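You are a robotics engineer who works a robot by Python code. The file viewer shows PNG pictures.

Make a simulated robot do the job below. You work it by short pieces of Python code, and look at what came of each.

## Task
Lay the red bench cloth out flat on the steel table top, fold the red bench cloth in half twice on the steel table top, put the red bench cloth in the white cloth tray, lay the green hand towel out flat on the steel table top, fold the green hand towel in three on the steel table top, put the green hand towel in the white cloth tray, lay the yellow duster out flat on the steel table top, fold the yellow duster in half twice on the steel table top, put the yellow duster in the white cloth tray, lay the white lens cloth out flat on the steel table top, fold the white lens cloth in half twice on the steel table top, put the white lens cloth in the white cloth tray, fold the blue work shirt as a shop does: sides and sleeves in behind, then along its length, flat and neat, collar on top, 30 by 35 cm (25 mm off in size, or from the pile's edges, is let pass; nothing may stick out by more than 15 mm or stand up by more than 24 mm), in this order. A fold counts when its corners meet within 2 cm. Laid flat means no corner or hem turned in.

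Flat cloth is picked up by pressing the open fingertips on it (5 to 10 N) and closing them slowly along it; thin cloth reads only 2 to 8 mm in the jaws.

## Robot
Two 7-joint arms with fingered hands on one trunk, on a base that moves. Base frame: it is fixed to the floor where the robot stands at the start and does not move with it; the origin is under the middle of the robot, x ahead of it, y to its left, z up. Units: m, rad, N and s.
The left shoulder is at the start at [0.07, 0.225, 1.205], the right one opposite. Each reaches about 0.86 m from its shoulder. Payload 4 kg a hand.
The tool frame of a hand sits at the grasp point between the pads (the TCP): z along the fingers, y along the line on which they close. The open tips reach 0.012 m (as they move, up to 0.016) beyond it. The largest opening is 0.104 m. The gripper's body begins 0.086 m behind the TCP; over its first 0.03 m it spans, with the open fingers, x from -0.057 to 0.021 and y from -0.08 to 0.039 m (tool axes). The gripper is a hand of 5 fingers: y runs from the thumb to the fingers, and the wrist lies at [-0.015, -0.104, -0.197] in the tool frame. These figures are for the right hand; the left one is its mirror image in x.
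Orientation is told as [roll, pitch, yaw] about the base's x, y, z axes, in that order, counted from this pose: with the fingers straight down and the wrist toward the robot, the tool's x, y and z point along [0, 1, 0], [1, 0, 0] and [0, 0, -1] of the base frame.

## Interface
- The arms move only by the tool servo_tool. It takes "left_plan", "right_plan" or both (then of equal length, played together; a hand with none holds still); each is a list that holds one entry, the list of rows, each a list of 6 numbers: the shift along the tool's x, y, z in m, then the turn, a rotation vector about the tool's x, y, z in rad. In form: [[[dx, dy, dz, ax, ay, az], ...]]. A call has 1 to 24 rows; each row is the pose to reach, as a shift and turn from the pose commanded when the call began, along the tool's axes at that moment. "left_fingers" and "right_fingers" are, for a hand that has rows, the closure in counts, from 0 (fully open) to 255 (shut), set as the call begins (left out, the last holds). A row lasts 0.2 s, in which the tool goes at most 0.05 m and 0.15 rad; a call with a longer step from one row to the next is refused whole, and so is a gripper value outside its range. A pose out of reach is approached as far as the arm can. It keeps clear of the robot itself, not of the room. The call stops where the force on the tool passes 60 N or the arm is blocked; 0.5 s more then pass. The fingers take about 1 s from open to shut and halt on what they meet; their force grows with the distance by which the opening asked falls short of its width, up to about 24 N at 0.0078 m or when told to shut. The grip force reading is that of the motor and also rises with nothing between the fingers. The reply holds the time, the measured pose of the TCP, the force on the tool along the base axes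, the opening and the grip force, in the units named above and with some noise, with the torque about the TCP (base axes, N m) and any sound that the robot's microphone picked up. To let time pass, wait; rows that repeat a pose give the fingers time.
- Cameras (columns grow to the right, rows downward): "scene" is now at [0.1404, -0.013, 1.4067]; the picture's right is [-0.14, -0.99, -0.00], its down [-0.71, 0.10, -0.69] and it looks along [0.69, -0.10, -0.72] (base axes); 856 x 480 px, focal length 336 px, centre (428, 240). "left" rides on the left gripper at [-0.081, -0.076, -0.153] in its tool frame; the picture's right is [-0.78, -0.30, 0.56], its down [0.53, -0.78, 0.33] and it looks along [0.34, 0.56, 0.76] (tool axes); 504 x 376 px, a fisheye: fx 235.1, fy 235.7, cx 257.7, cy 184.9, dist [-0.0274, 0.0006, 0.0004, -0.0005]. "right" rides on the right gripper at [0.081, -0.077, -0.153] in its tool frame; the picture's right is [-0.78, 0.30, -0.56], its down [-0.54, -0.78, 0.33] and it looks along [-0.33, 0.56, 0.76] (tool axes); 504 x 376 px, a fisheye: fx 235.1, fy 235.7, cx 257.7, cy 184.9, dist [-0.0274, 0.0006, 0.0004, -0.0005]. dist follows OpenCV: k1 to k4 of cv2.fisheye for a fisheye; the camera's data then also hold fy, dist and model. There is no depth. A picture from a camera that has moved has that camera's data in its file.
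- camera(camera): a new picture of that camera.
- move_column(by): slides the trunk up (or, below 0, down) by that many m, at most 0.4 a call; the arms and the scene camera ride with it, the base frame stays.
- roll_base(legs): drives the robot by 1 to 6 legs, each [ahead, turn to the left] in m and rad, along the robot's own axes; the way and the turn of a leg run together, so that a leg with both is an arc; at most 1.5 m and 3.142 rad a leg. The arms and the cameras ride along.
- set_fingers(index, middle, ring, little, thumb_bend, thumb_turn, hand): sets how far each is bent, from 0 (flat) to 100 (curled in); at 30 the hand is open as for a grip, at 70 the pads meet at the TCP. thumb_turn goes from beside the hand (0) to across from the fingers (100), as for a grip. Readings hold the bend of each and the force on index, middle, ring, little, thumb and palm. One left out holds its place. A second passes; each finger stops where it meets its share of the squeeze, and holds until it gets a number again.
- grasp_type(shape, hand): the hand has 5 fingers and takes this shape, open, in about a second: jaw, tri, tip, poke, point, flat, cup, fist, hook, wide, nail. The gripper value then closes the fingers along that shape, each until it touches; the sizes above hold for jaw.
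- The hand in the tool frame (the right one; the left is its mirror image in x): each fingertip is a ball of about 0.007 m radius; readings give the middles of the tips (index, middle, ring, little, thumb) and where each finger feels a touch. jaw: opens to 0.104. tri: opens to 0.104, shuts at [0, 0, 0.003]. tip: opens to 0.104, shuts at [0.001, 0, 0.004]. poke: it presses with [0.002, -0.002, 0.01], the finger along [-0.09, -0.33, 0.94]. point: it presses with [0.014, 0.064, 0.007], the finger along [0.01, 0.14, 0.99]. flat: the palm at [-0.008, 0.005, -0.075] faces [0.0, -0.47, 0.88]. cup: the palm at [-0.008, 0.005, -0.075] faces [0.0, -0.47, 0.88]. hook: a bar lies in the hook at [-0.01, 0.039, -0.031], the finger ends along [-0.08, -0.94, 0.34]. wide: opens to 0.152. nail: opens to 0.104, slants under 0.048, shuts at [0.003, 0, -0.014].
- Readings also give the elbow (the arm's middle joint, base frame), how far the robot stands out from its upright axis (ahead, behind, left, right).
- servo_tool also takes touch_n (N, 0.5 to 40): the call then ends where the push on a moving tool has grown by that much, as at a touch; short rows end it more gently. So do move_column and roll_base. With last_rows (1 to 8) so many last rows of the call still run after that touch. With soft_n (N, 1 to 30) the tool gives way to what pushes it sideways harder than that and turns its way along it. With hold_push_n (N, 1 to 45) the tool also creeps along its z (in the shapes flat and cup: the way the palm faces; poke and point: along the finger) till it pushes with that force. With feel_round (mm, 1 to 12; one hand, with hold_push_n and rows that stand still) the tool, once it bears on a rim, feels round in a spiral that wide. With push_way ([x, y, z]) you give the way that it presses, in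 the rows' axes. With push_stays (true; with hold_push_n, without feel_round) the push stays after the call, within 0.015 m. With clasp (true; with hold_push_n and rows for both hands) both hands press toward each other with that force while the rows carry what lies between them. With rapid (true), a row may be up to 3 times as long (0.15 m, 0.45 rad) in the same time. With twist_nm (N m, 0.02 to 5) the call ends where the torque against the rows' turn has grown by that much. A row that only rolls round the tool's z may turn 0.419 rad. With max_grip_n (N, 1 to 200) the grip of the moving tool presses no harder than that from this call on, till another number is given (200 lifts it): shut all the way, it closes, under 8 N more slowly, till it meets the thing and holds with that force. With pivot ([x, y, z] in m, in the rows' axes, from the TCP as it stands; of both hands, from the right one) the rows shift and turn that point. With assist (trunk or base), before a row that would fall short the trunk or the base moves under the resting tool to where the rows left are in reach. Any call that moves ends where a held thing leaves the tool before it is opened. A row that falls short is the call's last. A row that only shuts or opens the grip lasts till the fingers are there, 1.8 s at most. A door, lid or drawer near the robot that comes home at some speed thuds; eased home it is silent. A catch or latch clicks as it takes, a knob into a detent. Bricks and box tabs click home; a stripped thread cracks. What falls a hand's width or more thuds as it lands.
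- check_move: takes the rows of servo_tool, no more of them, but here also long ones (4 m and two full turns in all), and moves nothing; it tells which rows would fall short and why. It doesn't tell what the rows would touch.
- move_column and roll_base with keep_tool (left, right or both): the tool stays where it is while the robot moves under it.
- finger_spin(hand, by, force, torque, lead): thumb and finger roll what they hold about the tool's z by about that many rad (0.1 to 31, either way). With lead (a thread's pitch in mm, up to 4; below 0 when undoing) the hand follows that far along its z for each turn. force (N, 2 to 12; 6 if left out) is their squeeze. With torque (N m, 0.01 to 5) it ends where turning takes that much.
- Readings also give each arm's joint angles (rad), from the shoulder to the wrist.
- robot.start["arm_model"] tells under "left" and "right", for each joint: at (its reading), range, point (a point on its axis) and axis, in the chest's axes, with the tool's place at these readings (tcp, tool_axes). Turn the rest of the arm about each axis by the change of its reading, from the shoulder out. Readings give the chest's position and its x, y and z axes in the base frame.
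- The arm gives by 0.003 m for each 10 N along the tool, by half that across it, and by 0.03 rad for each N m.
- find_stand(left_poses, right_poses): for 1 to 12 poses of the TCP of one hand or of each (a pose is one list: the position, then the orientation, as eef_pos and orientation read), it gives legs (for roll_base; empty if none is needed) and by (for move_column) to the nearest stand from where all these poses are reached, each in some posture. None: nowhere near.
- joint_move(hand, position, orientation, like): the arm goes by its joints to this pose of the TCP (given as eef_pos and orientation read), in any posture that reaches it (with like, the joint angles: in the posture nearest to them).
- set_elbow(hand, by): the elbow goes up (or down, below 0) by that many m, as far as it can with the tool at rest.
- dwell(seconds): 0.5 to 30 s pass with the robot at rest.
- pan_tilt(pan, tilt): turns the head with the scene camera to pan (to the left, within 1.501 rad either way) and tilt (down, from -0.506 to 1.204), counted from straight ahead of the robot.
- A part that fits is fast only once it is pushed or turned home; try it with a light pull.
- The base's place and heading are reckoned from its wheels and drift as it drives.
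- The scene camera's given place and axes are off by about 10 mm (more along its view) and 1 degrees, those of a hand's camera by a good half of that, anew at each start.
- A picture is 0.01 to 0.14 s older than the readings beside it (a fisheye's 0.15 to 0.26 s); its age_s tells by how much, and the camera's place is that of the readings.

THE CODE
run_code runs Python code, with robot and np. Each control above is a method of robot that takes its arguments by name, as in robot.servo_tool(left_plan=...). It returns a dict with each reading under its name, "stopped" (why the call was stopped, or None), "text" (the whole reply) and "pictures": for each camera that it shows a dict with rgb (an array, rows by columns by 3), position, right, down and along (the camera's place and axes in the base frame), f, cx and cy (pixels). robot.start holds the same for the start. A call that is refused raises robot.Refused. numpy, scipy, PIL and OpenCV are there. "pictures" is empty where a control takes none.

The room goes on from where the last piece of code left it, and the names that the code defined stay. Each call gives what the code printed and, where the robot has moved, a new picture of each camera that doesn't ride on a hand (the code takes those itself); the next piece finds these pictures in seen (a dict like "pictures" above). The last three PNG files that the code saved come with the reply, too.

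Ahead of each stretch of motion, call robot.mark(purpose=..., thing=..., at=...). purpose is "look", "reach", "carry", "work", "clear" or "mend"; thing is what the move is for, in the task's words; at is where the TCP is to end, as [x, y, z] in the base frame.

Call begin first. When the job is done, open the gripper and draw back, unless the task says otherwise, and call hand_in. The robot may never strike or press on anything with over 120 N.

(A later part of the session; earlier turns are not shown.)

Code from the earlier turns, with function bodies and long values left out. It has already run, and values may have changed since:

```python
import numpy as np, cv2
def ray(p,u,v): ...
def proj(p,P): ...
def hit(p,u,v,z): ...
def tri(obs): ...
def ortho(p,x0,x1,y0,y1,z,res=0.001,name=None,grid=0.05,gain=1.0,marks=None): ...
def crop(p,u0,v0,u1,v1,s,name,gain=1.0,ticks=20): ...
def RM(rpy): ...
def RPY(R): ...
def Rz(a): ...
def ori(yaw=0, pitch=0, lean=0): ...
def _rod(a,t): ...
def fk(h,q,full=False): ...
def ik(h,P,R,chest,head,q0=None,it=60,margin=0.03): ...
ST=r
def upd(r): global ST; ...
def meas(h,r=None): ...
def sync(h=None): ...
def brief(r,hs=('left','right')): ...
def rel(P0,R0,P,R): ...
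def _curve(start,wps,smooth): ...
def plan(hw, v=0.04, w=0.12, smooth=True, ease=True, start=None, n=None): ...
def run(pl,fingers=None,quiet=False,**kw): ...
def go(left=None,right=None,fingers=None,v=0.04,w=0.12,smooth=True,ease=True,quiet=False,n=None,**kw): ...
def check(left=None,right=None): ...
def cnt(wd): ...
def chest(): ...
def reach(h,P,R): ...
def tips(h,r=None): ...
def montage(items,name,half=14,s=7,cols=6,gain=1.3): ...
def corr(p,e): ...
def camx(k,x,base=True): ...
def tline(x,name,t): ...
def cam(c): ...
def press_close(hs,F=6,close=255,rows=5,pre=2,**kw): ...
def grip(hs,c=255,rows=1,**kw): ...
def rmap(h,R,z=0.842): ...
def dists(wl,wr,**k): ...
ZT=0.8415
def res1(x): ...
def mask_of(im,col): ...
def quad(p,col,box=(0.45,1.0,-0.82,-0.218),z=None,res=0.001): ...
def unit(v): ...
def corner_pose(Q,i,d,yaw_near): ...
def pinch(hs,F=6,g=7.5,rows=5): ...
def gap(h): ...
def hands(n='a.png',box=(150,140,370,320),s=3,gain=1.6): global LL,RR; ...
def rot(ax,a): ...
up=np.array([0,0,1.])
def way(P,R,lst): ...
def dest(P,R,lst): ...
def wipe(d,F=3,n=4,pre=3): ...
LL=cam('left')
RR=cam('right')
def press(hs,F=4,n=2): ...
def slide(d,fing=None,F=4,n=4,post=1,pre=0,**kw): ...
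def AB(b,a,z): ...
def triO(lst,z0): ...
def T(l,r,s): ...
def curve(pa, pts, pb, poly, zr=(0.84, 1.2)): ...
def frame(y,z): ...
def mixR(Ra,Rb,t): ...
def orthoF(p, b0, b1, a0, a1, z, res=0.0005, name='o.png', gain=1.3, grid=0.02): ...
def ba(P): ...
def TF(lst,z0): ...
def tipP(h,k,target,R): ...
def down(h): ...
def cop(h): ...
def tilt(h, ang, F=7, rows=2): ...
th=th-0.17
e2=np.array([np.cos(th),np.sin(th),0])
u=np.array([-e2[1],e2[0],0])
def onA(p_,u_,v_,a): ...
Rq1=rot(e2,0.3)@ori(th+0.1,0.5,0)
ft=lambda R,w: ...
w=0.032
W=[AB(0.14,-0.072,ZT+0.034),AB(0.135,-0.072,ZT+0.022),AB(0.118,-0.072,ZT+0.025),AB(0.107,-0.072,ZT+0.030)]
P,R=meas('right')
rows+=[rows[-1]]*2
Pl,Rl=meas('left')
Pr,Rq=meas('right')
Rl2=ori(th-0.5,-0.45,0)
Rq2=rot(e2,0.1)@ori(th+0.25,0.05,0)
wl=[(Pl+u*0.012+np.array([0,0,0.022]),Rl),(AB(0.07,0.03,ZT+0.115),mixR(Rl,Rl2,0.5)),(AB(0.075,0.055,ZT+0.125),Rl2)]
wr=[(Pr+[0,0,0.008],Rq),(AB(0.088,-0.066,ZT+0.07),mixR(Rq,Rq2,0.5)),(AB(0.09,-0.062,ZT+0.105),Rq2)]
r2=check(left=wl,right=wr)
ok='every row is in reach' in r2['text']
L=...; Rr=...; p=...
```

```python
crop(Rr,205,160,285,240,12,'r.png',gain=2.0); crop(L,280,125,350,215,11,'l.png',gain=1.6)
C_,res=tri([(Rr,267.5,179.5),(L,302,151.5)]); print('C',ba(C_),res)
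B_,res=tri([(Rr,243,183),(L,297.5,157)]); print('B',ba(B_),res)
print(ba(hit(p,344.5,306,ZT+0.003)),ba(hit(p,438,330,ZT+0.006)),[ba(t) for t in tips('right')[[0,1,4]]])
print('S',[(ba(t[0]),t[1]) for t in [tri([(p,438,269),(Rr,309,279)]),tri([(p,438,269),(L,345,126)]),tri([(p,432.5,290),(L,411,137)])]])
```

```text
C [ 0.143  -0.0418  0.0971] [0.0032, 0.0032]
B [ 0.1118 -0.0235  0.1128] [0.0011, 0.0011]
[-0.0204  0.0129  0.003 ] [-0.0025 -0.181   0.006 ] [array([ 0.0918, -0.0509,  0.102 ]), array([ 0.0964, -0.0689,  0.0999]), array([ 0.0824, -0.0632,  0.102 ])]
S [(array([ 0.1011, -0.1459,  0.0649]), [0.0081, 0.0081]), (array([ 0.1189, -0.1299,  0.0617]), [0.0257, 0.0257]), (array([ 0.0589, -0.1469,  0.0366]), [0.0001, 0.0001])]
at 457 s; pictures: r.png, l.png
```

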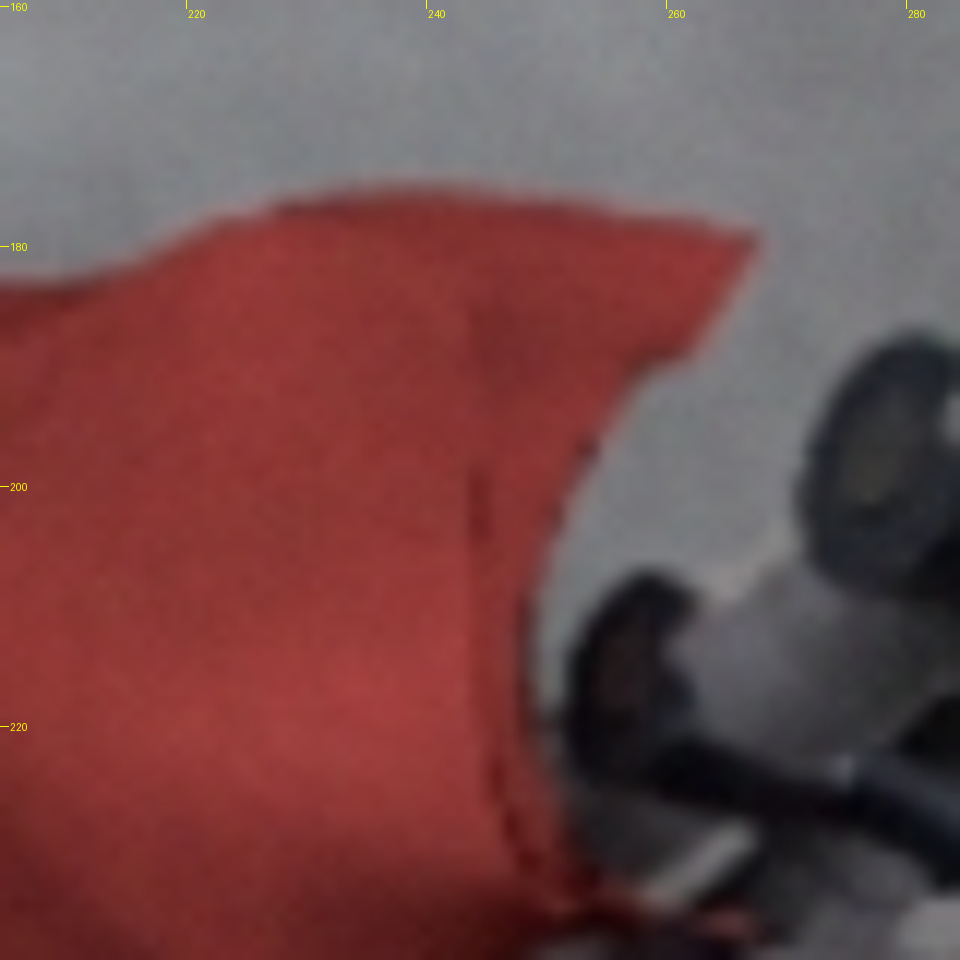

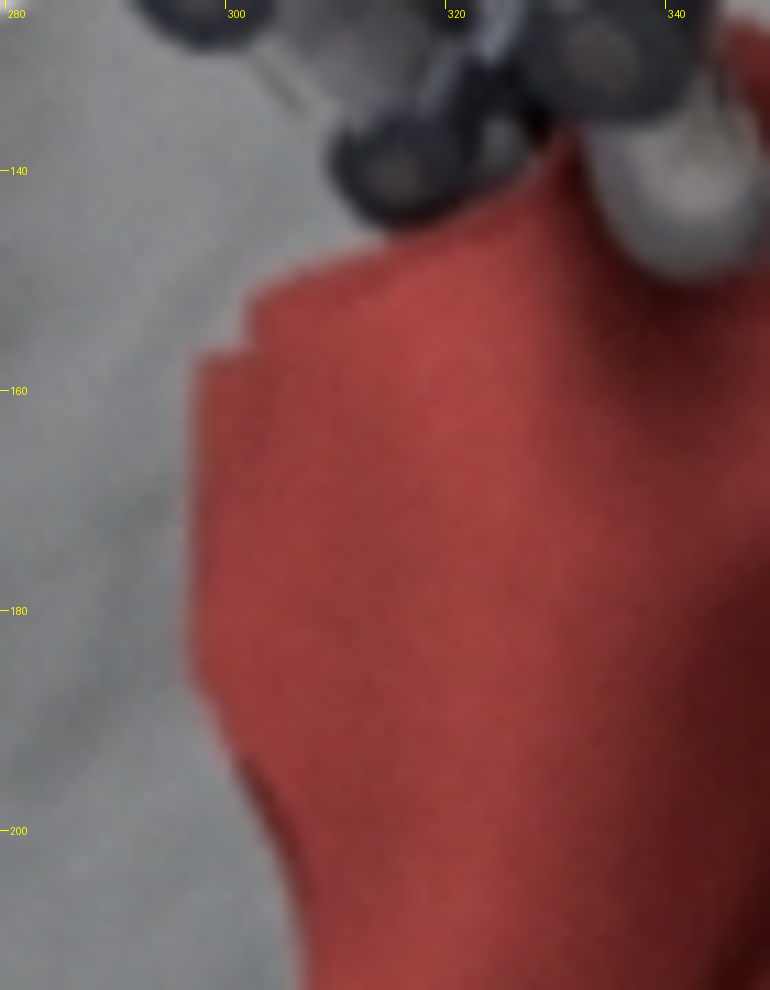

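```python
A=AB(-0.0204,0.0129,ZT); th=th+0.092; e2=np.array([np.cos(th),np.sin(th),0]); u=np.array([-e2[1],e2[0],0])
def V(b,a,h): return b*e2+a*u+np.array([0,0,h])
Rq2=rot(e2,0.45)@ori(th+0.35,-0.25,0)
Rl2=frame(V(0.95,0.1,-0.25),V(0.0,-0.78,-0.62))
wr=[(AB(0.108,-0.062,ZT+0.107),Rq2)]; wl=[(AB(0.115,0.035,ZT+0.145),Rl2)]
r2=check(left=wl+[(AB(0.115,-0.02,ZT+0.105),Rl2)],right=wr+wr); ok='every row is in reach' in r2['text']
if ok:
    robot.mark(purpose='reach',thing='red bench cloth',at=list(AB(0.115,-0.02,ZT+0.105)))
    r=go(left=wl,right=wr,fingers={'left':cnt(0.04)},v=0.02); sync(); print(gap('right'))
    p=cam('scene'); Rr=cam('right'); L=cam('left')
    crop(Rr,190,130,330,290,6,'r.png',gain=2.0); crop(L,220,130,380,290,6,'l.png',gain=1.6)
    crop(p,335,210,475,345,7,'c.png',gain=1.5)
```

```text
every row is in reach
left fingertips at the last pose, as now bent (base frame): [[0.791, -0.378, 0.947], [0.794, -0.367, 0.933], [0.809, -0.31, 0.963], [0.815, -0.298, 0.958], [0.766, -0.355, 0.948]]
right fingertips at the last pose, as now bent (base frame): [[0.756, -0.38, 0.948], [0.75, -0.395, 0.939], [0.703, -0.421, 0.99], [0.695, -0.431, 0.989], [0.743, -0.381, 0.94]]
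left p [0.8177, -0.3208, 0.9861] o [-0.885, 0.211, -0.562] F [0.0, -0.7, 0.4] w 0.0392 gf 0.1 ff [0.0, 0.0, 0.1, 0.0, 0.0, 0.0] el [0.7191, 0.0376, 1.3452]
right p [0.7486, -0.3879, 0.9467] o [0.456, -0.374, -0.533] F [-1.1, 0.8, -0.4] w 0.0 gf 6.1 ff [0.0, 0.0, 0.0, 0.0, 0.0, 0.0] el [0.3491, -0.6174, 1.0088]
t 460.0 stopped None 
[0.0155, 0.0153]
at 460 s; pictures: scene, r.png, l.png, c.png
```

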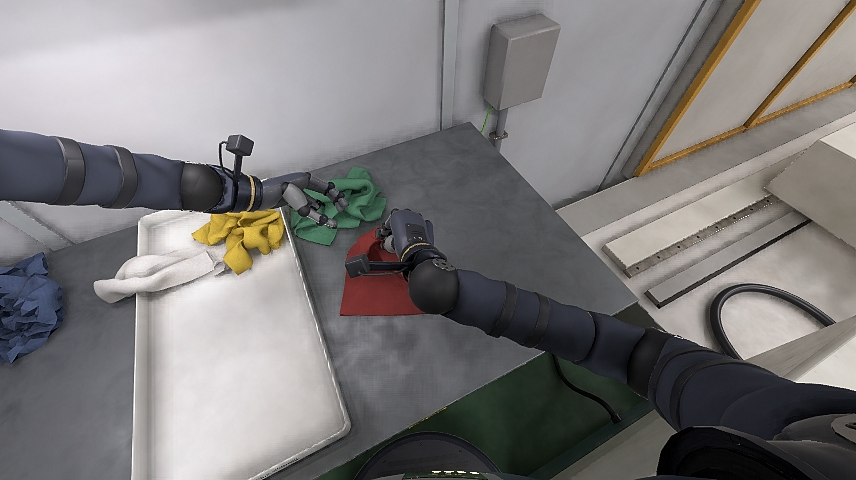

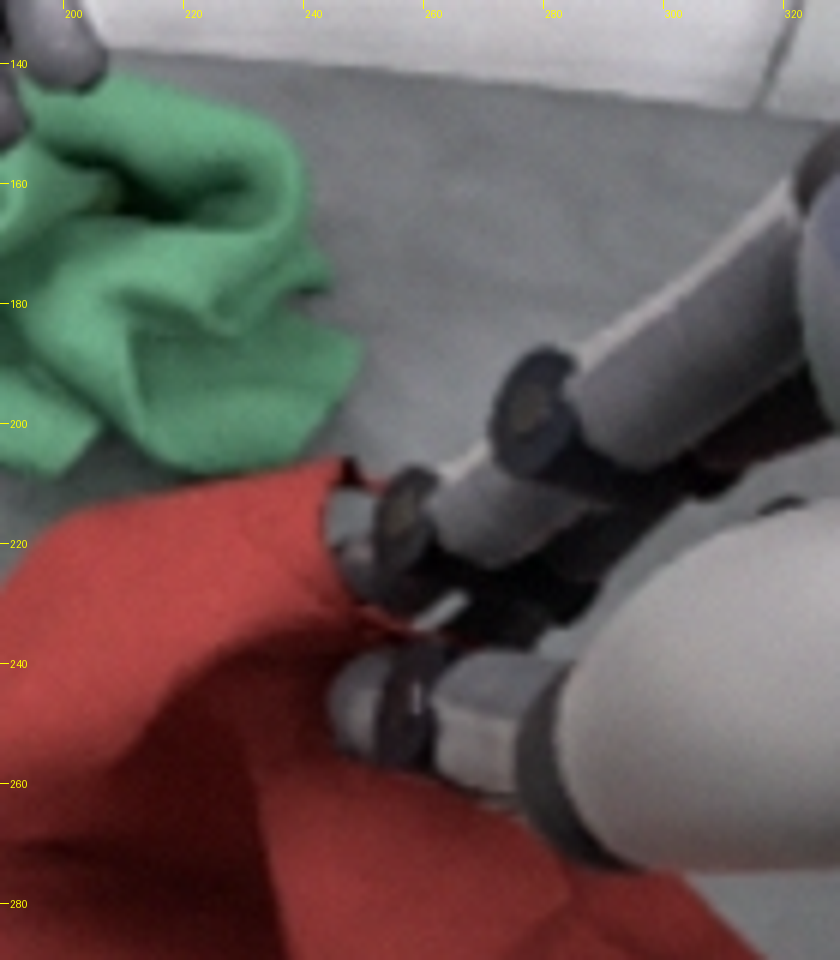

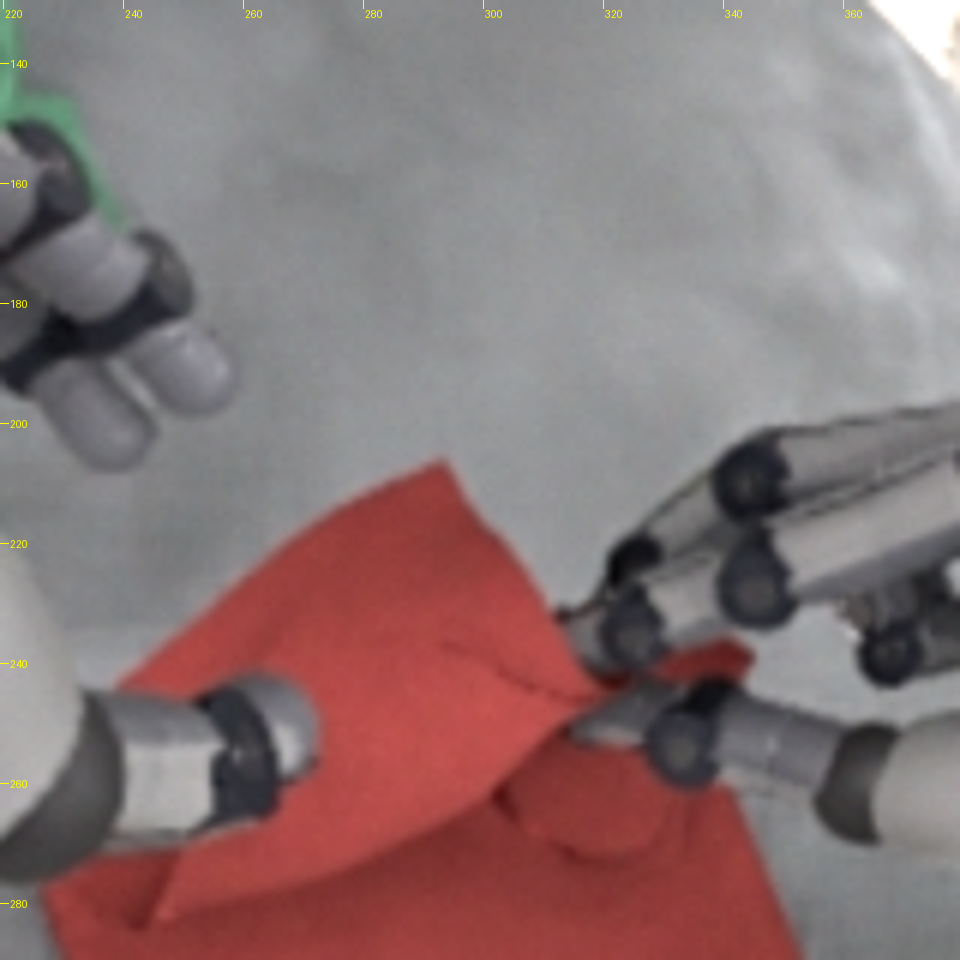

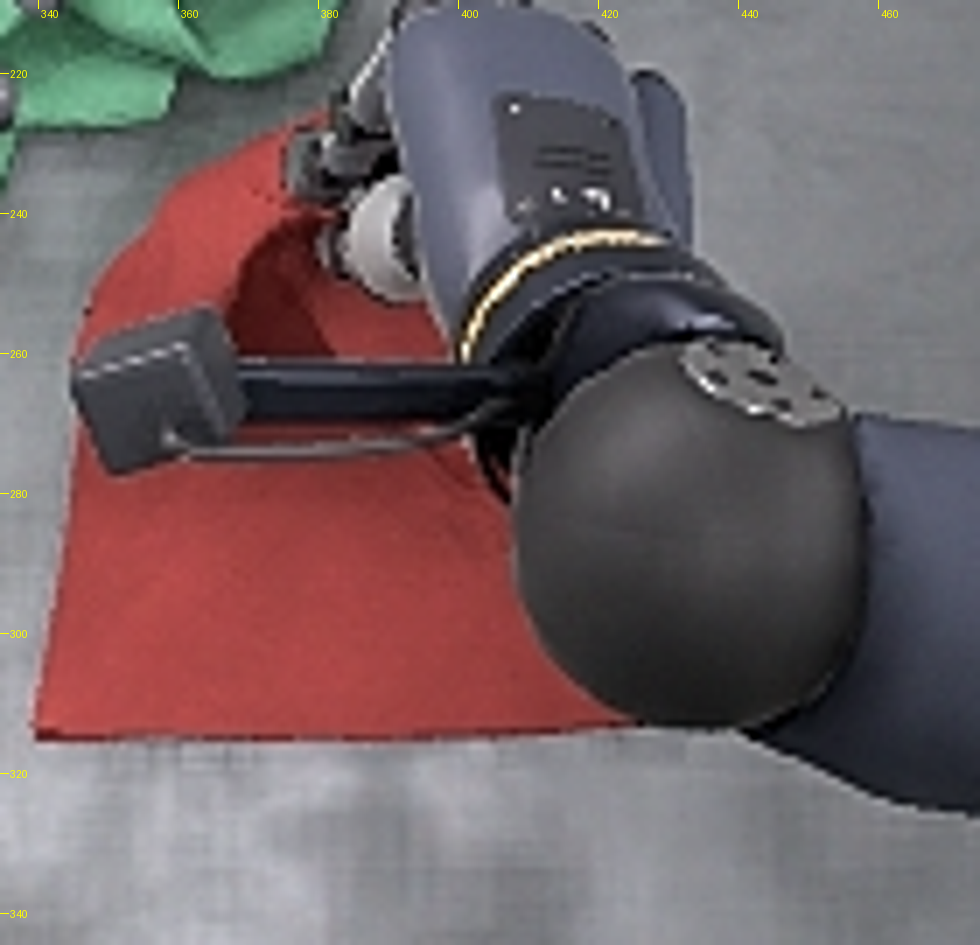

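```python
import inspect
p=cam('scene')
hands('h.png')
from PIL import Image
Image.fromarray(p['rgb']).resize((1712,960),Image.LANCZOS).save('s.png')
for h in ('left','right'): print(h, meas(h), gap(h))
```

```text
left (array([ 0.8177, -0.3208,  0.9861]), array([[ 0.2003,  0.8274, -0.5246],
       [ 0.6223, -0.5211, -0.5842],
       [-0.7568, -0.2094, -0.6192]])) [0.0557, 0.0558]
right (array([ 0.7486, -0.3879,  0.9467]), array([[ 0.3176,  0.8017,  0.5063],
       [ 0.855 , -0.473 ,  0.2126],
       [ 0.4099,  0.3653, -0.8358]])) [0.0155, 0.0153]
at 460 s; pictures: h.png, s.png
```

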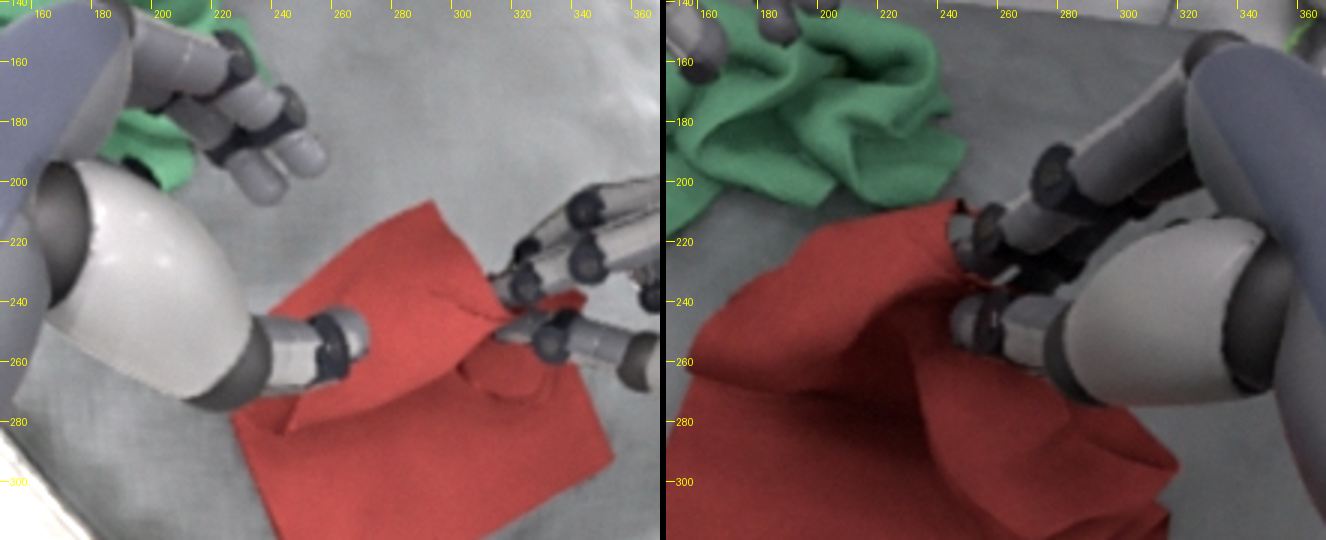

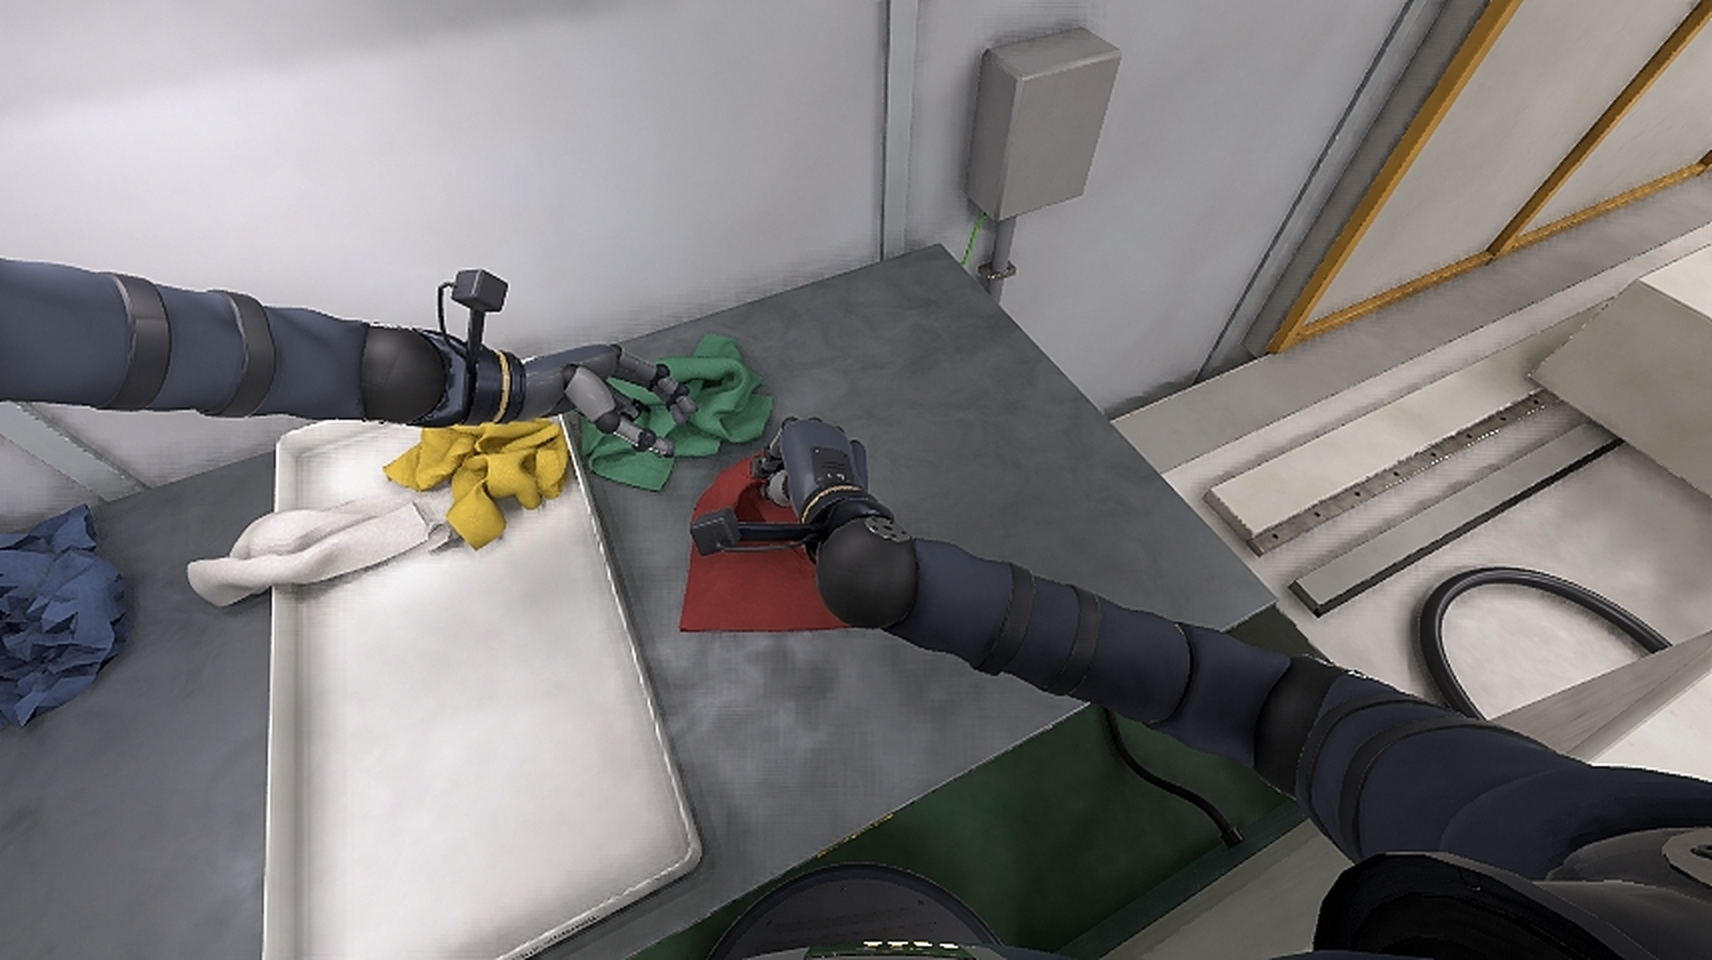

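```python
crop(LL,180,170,400,376,5,'l.png',gain=1.5)
crop(RR,100,170,360,376,4,'r.png',gain=2.0)
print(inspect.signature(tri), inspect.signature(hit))
print('NL scene',hit(p,339.5,315,ZT+0.002))
print('near edge',hit(p,420,314,ZT+0.002))
print(tri([(LL,293.5,206),(RR,247,206)]))
print(A,th)
```

```text
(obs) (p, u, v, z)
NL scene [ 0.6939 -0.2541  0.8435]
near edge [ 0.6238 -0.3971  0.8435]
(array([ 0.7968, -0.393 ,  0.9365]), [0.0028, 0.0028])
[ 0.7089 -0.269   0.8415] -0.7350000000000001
at 460 s; pictures: l.png, r.png
```

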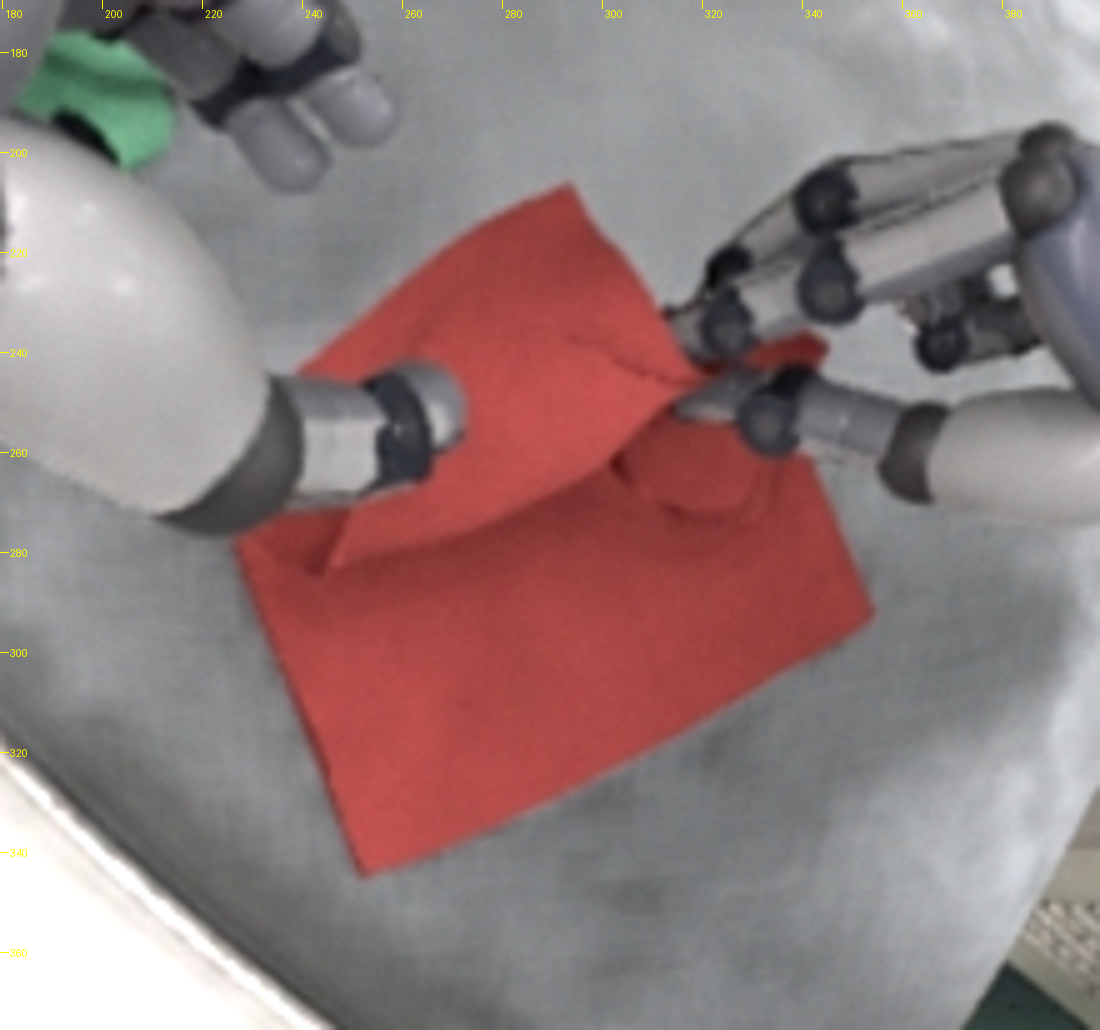

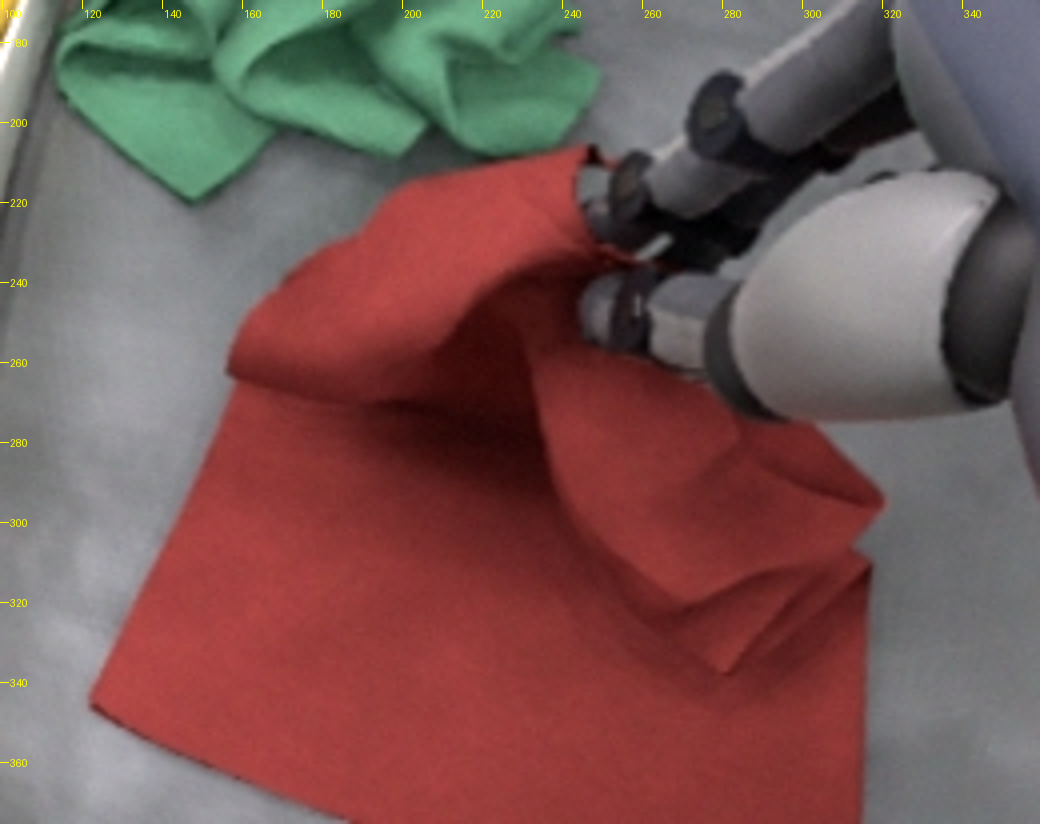

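```python
def avg(name,n=6):
    ps=[cam(name) for _ in range(n)]
    q=dict(ps[-1]); q['rgb']=np.clip(np.mean([np.asarray(a['rgb'],float) for a in ps],0),0,255).astype(np.uint8); q['f32']=np.mean([np.asarray(a['rgb'],float) for a in ps],0)
    return q
def enh(p,box,s,name,ch=0,lo=None,hi=None,ticks=10):
    u0,v0,u1,v1=box; a=p.get('f32',p['rgb'])[v0:v1,u0:u1,ch].astype(np.float32)
    a=cv2.resize(a,None,fx=s,fy=s,interpolation=cv2.INTER_CUBIC)
    lo=np.percentile(a,5) if lo is None else lo; hi=np.percentile(a,99) if hi is None else hi
    im=np.clip((a-lo)/(hi-lo)*255,0,255).astype(np.uint8); im=cv2.cvtColor(im,cv2.COLOR_GRAY2RGB)
    for x in range((u0//ticks+1)*ticks,u1,ticks): cv2.line(im,(int((x-u0+.5)*s),0),(int((x-u0+.5)*s),8),(255,255,0),1); cv2.putText(im,str(x),(int((x-u0)*s),20),0,0.35,(255,0,0),1)
    for y in range((v0//ticks+1)*ticks,v1,ticks): cv2.line(im,(0,int((y-v0+.5)*s)),(8,int((y-v0+.5)*s)),(255,255,0),1); cv2.putText(im,str(y),(10,int((y-v0+.5)*s)),0,0.35,(255,0,0),1)
    Image.fromarray(im).save(name)
L=avg('left',8); Rr=avg('right',8)
print(L['f32'][225:245:3,270:300:4,0].round())
enh(L,(230,195,340,295),9,'l.png',lo=110,hi=140)
print(Rr['f32'][205:235:3,220:246:4,0].round())
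enh(Rr,(150,190,270,280),9,'r.png',lo=60,hi=105)
```

```text
[[103. 100. 100. 102. 102. 101.  98.  99.]
 [101. 102. 104. 104. 104. 103. 104. 106.]
 [103. 106. 106. 109. 109. 111. 111. 110.]
 [108. 110. 108. 112. 112. 114. 112. 112.]
 [112. 113. 114. 111. 113. 115. 104. 111.]
 [115. 116. 116. 117. 117. 118. 118. 118.]
 [109. 119. 120. 116. 119. 122. 123. 121.]]
[[45. 42. 39. 38. 38. 37. 53.]
 [20. 30. 27. 43. 55. 76. 79.]
 [52. 71. 84. 88. 91. 90. 68.]
 [90. 91. 91. 91. 93. 93. 61.]
 [93. 92. 96. 93. 91. 94. 60.]
 [92. 95. 95. 90. 91. 91. 62.]
 [94. 96. 95. 95. 88. 86. 65.]
 [95. 94. 96. 92. 89. 73. 63.]
 [95. 96. 95. 90. 82. 74. 53.]
 [96. 94. 90. 82. 68. 57. 52.]]
at 460 s; pictures: l.png, r.png
```

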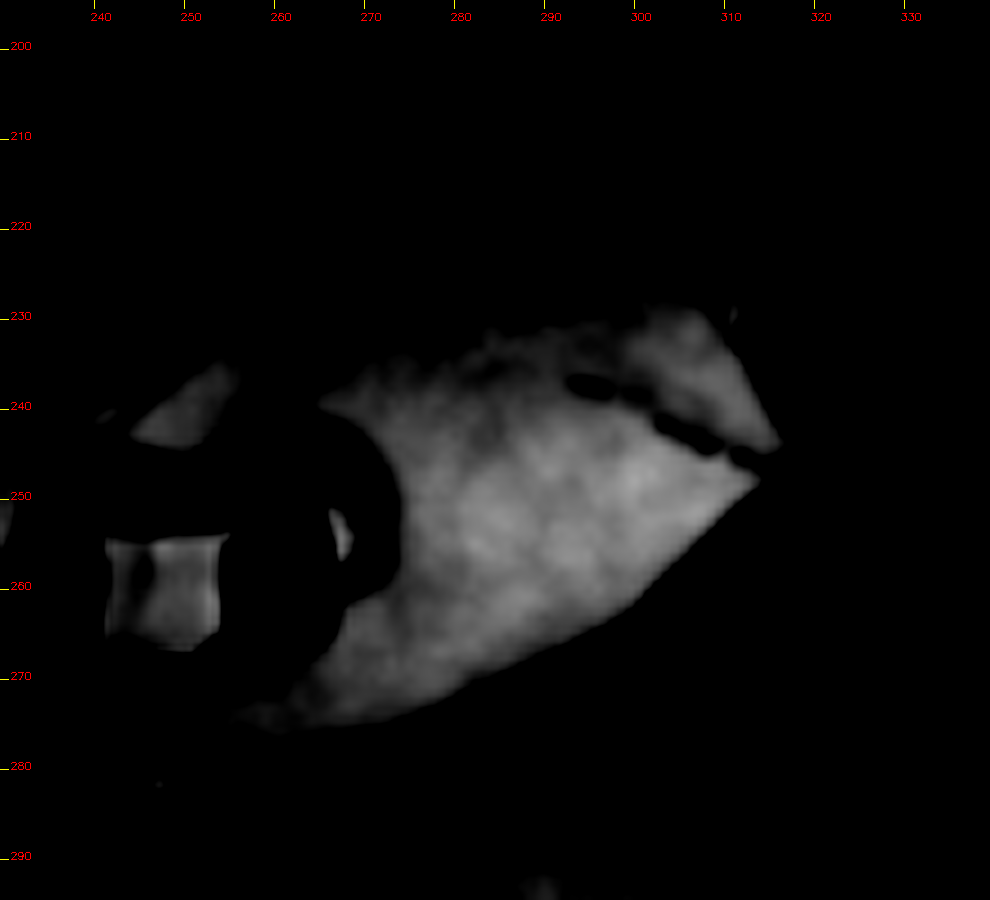

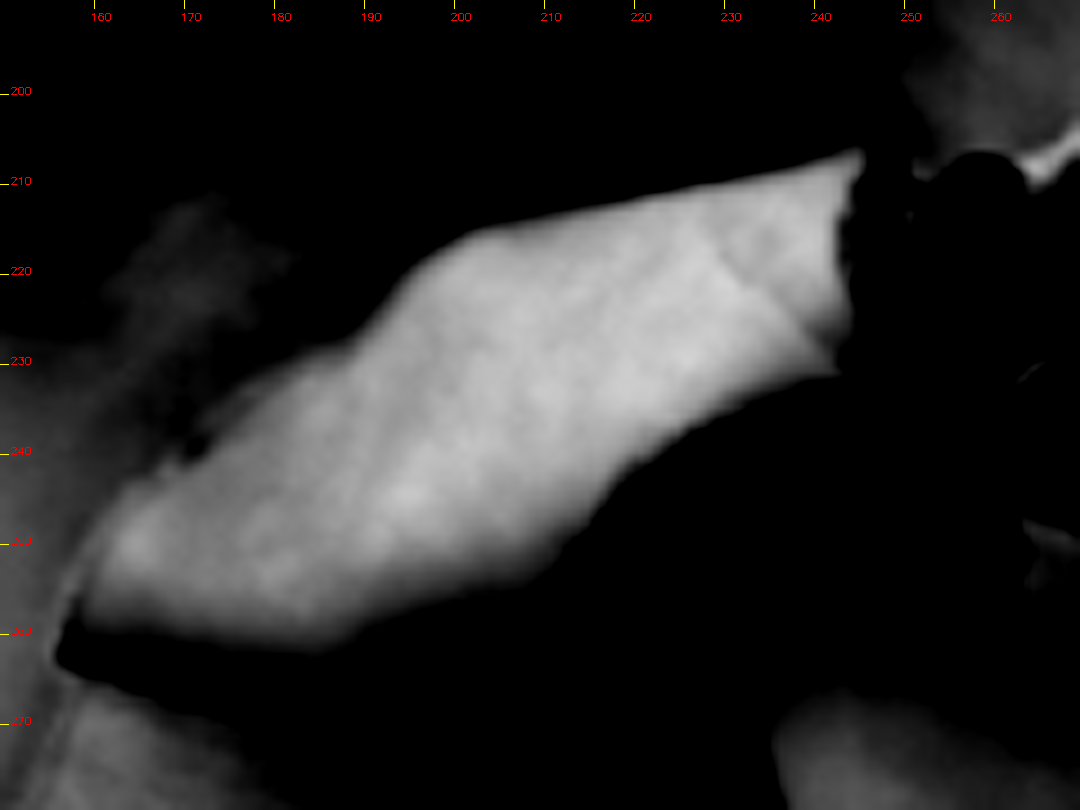

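```python
def hp(p,box,s,name,ch=0,sig=4,amp=14,ticks=10):
    q=dict(p); a=np.array(p.get('f32',p['rgb']),np.float32); b=cv2.GaussianBlur(a,(0,0),0.7)-cv2.GaussianBlur(a,(0,0),sig); q['f32']=b
    enh(q,box,s,name,ch=ch,lo=-amp/2,hi=amp/2,ticks=ticks)
hp(L,(230,195,340,295),9,'l.png',amp=10)
print(curve(L,[(293,237),(305,243)],Rr,[(242,230),(230,220),(222,212)]))
print('outer side edge',curve(Rr,[(245,207),(225,211),(203,215),(190,228),(170,240),(157,260)],L,[(293.5,206),(275,214),(262,224),(240,243),(232,262),(226,278)]))
NL=hit(LL,252,345,ZT+0.002); NR=hit(LL,354.5,292,ZT+0.002); print(NL,NR, hit(RR,122,346,ZT+0.002), np.linalg.norm(NL-NR))
print('left edge far',hit(LL,226,278,ZT+0.004),hit(RR,158,265,ZT+0.003),'right edge far',hit(RR,317,311,ZT+0.004))
```

```text
[[ 0.775 -0.359  0.949  0.   ]
 [ 0.761 -0.362  0.954  0.   ]]
outer side edge [[ 0.8   -0.391  0.93   0.   ]
 [ 0.807 -0.373  0.919  0.   ]
 [ 0.809 -0.351  0.912  0.   ]
 [ 0.81  -0.339  0.891  0.   ]
 [ 0.802 -0.316  0.88   0.   ]
 [ 0.791 -0.299  0.858  0.   ]]
[ 0.6939 -0.2514  0.8435] [ 0.6083 -0.4269  0.8435] [ 0.6946 -0.2543  0.8435] 0.19523068929708523
left edge far [ 0.7882 -0.2966  0.8455] [ 0.7929 -0.2997  0.8445] right edge far [ 0.704  -0.4726  0.8455]
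at 460 s; pictures: l.png
```

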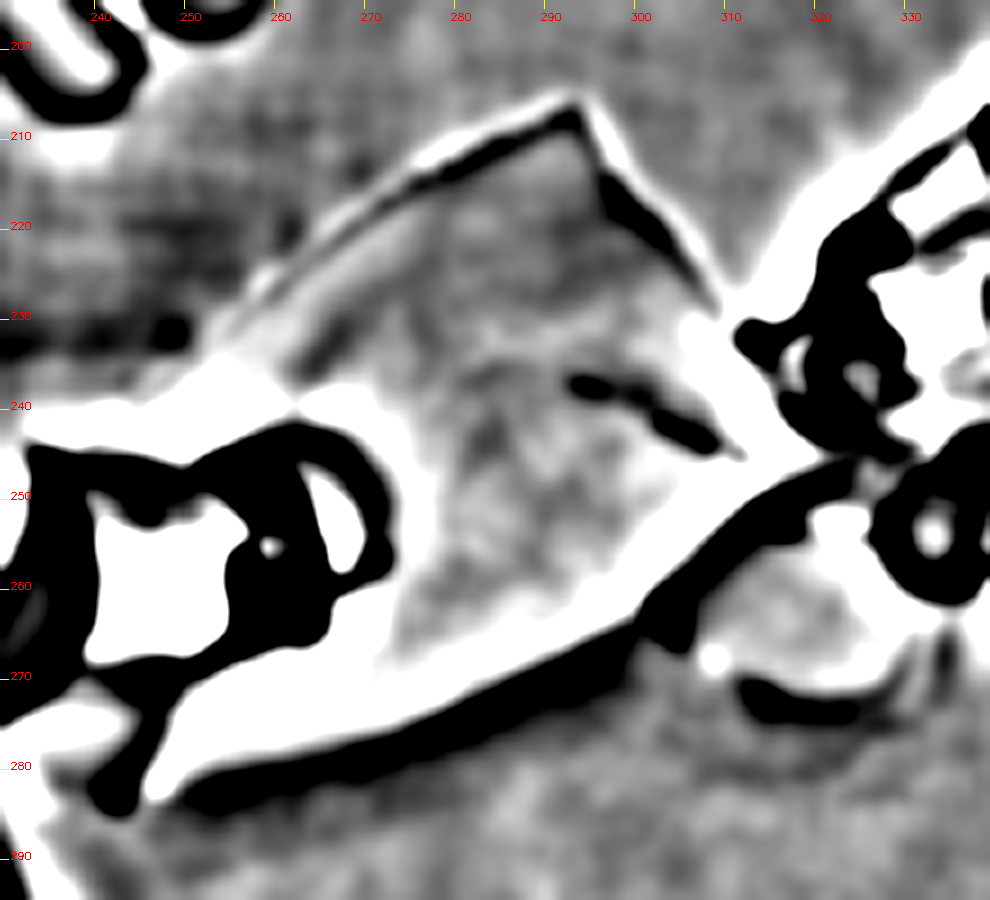

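```python
import time
A=np.array([0.694,-0.253,ZT]); u=unit(np.array([0.694-0.6083,-0.253+0.4269,0])); e2=np.array([u[1],-u[0],0]); th=np.arctan2(e2[1],e2[0]); print(th)
PL,RL=meas('left'); PR,RRt=meas('right'); print(ba(PL),ba(PR))
Rr3=ori(th+0.05,-0.25,0.0)
print(RPY(RRt), RPY(ori(th,-0.3,0.45)), RPY(ori(th,-0.3,-0.45)))
print(np.round(np.c_[e2,u,up].T@RRt,2)); print(np.round(np.c_[e2,u,up].T@RL,2))
print(ST['right_elbow'] if 'right_elbow' in ST else [k for k in ST if 'elbow' in k])
```

```text
-0.45788066024604196
[ 0.1409 -0.0061  0.1446] [ 0.1086 -0.0969  0.1052]
[ 0.456 -0.374 -0.533] [ 0.45   -0.3    -0.4579] [-0.45   -0.3    -0.4579]
[[-0.09  0.93  0.36]
 [ 0.91 -0.07  0.41]
 [ 0.41  0.37 -0.84]]
[[-0.1   0.97 -0.21]
 [ 0.65 -0.1  -0.76]
 [-0.76 -0.21 -0.62]]
[0.3491, -0.6174, 1.0088]
at 460 s; pictures: none, as the robot has not moved
```

```python
tR=AB(0.100,-0.056,ZT+0.122); tL=AB(0.125,0.04,ZT+0.145)
robot.mark(purpose='work',thing='red bench cloth',at=list(tR))
go(left=[(tL,RL)],right=[(tR,ori(th,-0.25,0.45))],v=0.015)
L=avg('left',5); Rr=avg('right',5); p=cam('scene')
crop(L,200,150,420,370,5,'l.png',gain=1.5)
crop(Rr,100,170,360,376,4,'r.png',gain=2.0)
```

```text
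left p [0.8248, -0.2723, 0.9866] o [-0.881, 0.208, -0.562] F [0.1, -0.3, -0.7] w 0.0392 gf 0.0 ff [0.0, 0.0, 0.0, 0.0, 0.0, 0.0] el [0.7081, 0.078, 1.3364]
right p [0.7566, -0.3466, 0.9643] o [0.454, -0.251, -0.453] F [-0.7, 0.0, -0.1] w 0.0 gf 5.9 ff [0.0, 0.0, 0.1, 0.1, 0.0, 0.0] el [0.3917, -0.5994, 1.0185]
t 461.8 stopped None
at 462 s; pictures: scene, l.png, r.png
```

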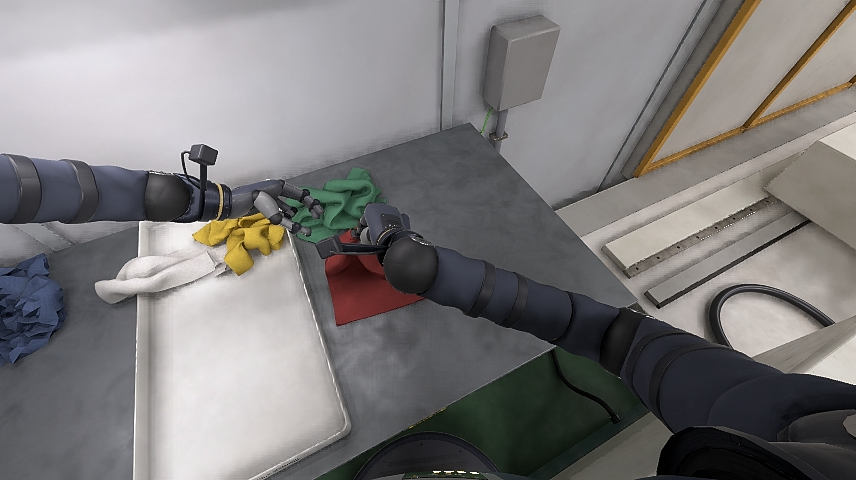

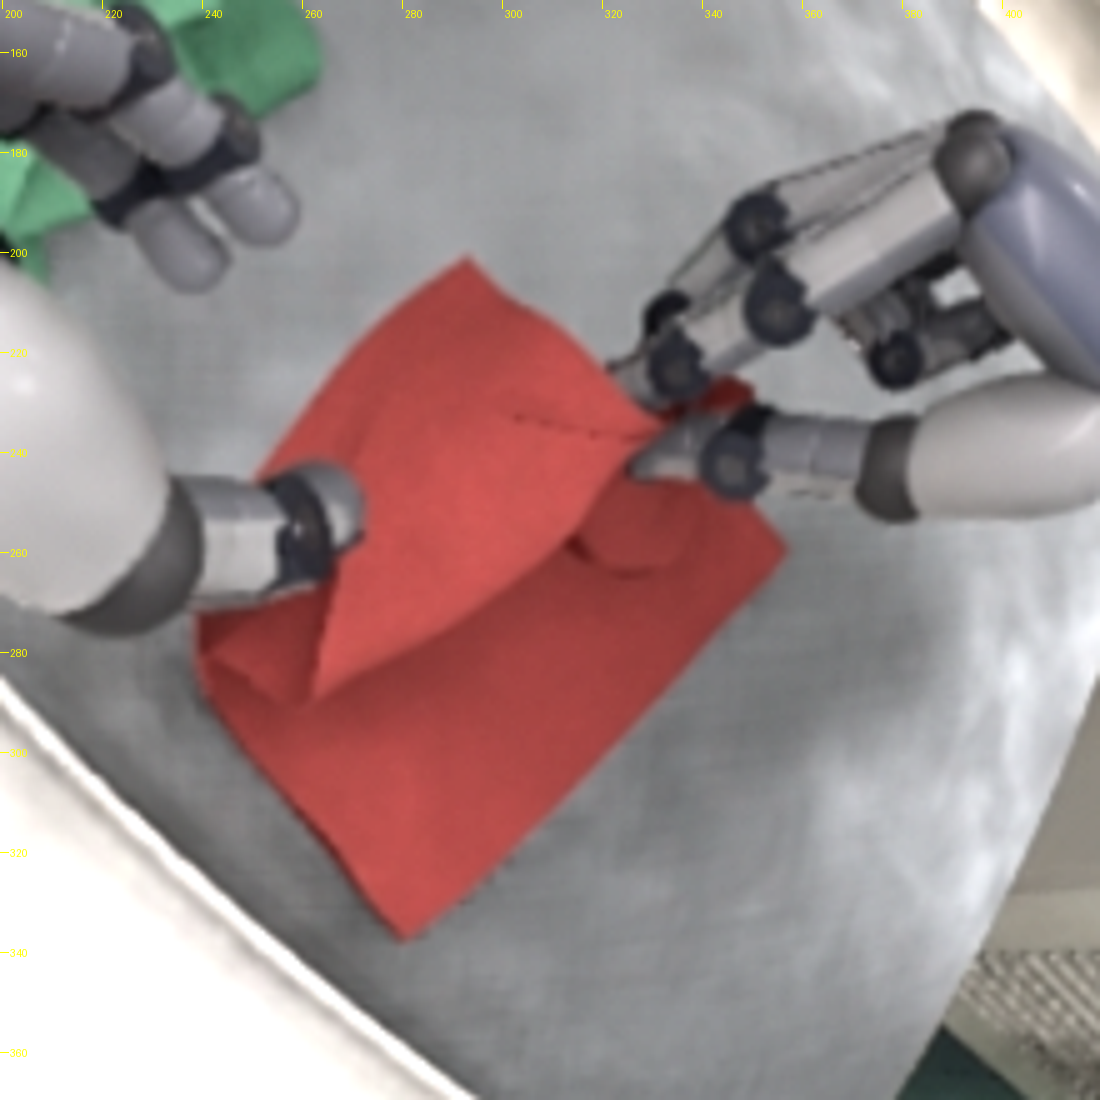

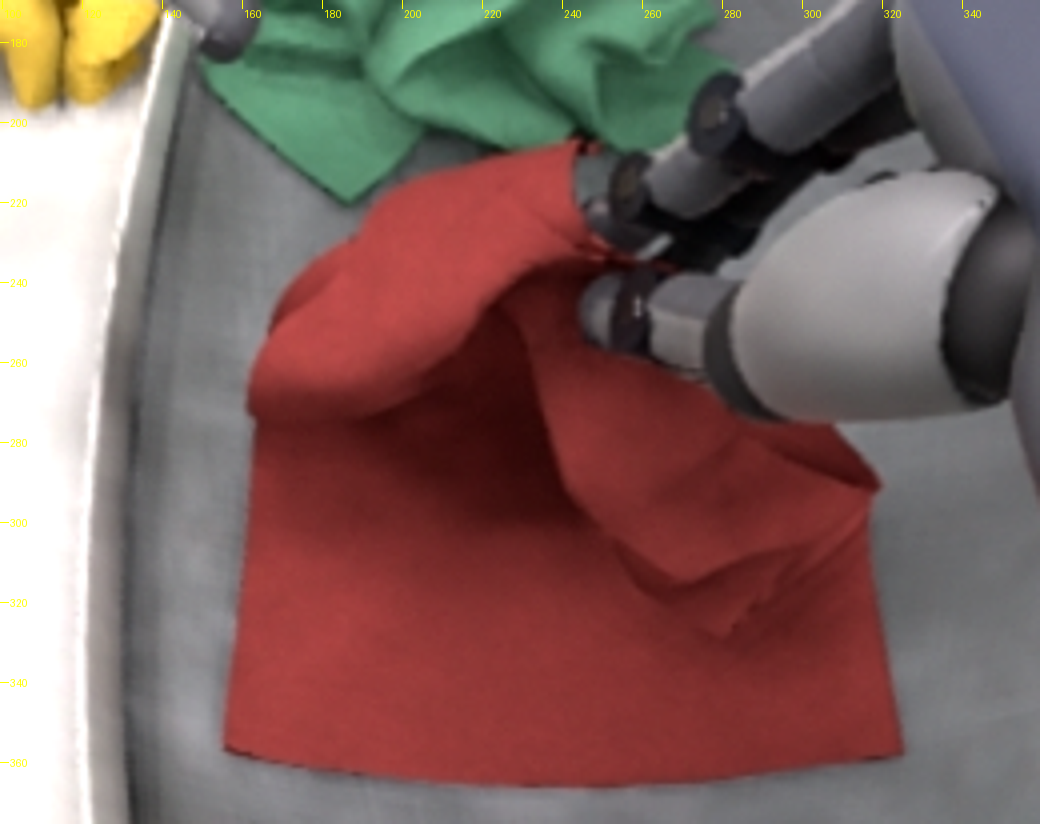

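```python
def setF(NL,NR):
    global A,u,e2,th
    A=np.array([NL[0],NL[1],ZT]); u=unit(np.r_[(NL-NR)[:2],0]); e2=np.array([u[1],-u[0],0]); th=np.arctan2(e2[1],e2[0]); print('A',A.round(4),'th',round(th,3),'len',np.linalg.norm((NL-NR)[:2]).round(4))
z=ZT+0.002
print(hit(L,280.5,338,z),hit(Rr,155,356.5,z),hit(p,336.5,325.5,z)); print(hit(L,357,259,z),hit(Rr,325,358,z))
setF((hit(L,280.5,338,z)+hit(Rr,155,356.5,z))/2,(hit(L,357,259,z)+hit(Rr,325,358,z))/2)
print('tcp',ba(meas('right')[0]))
for nm,o in dict(C=[(L,293,200.5),(Rr,243,204.5)],Zl=[(L,262,289),(Rr,161,272)]).items():
    P,res=tri(o); print(nm,ba(P),res)
print('left apex',ba(hit(L,238,281,ZT+0.008)),'right apex',ba(hit(Rr,316,296,ZT+0.006)))
```

```text
[ 0.6781 -0.2392  0.8435] [ 0.6768 -0.2403  0.8435] [ 0.677  -0.2419  0.8435]
[ 0.6499 -0.4309  0.8435] [ 0.6469 -0.4315  0.8435]
A [ 0.6775 -0.2398  0.8415] th -0.151 len 0.1936
tcp [ 0.0943 -0.0938  0.1228]
C [ 0.1467 -0.0835  0.1034] [0.0031, 0.0031]
Zl [ 0.0843 -0.0073  0.0553] [0.0019, 0.0019]
left apex [ 0.1071 -0.0022  0.008 ] right apex [ 0.0847 -0.1928  0.006 ]
at 462 s; pictures: none, as the robot has not moved
```

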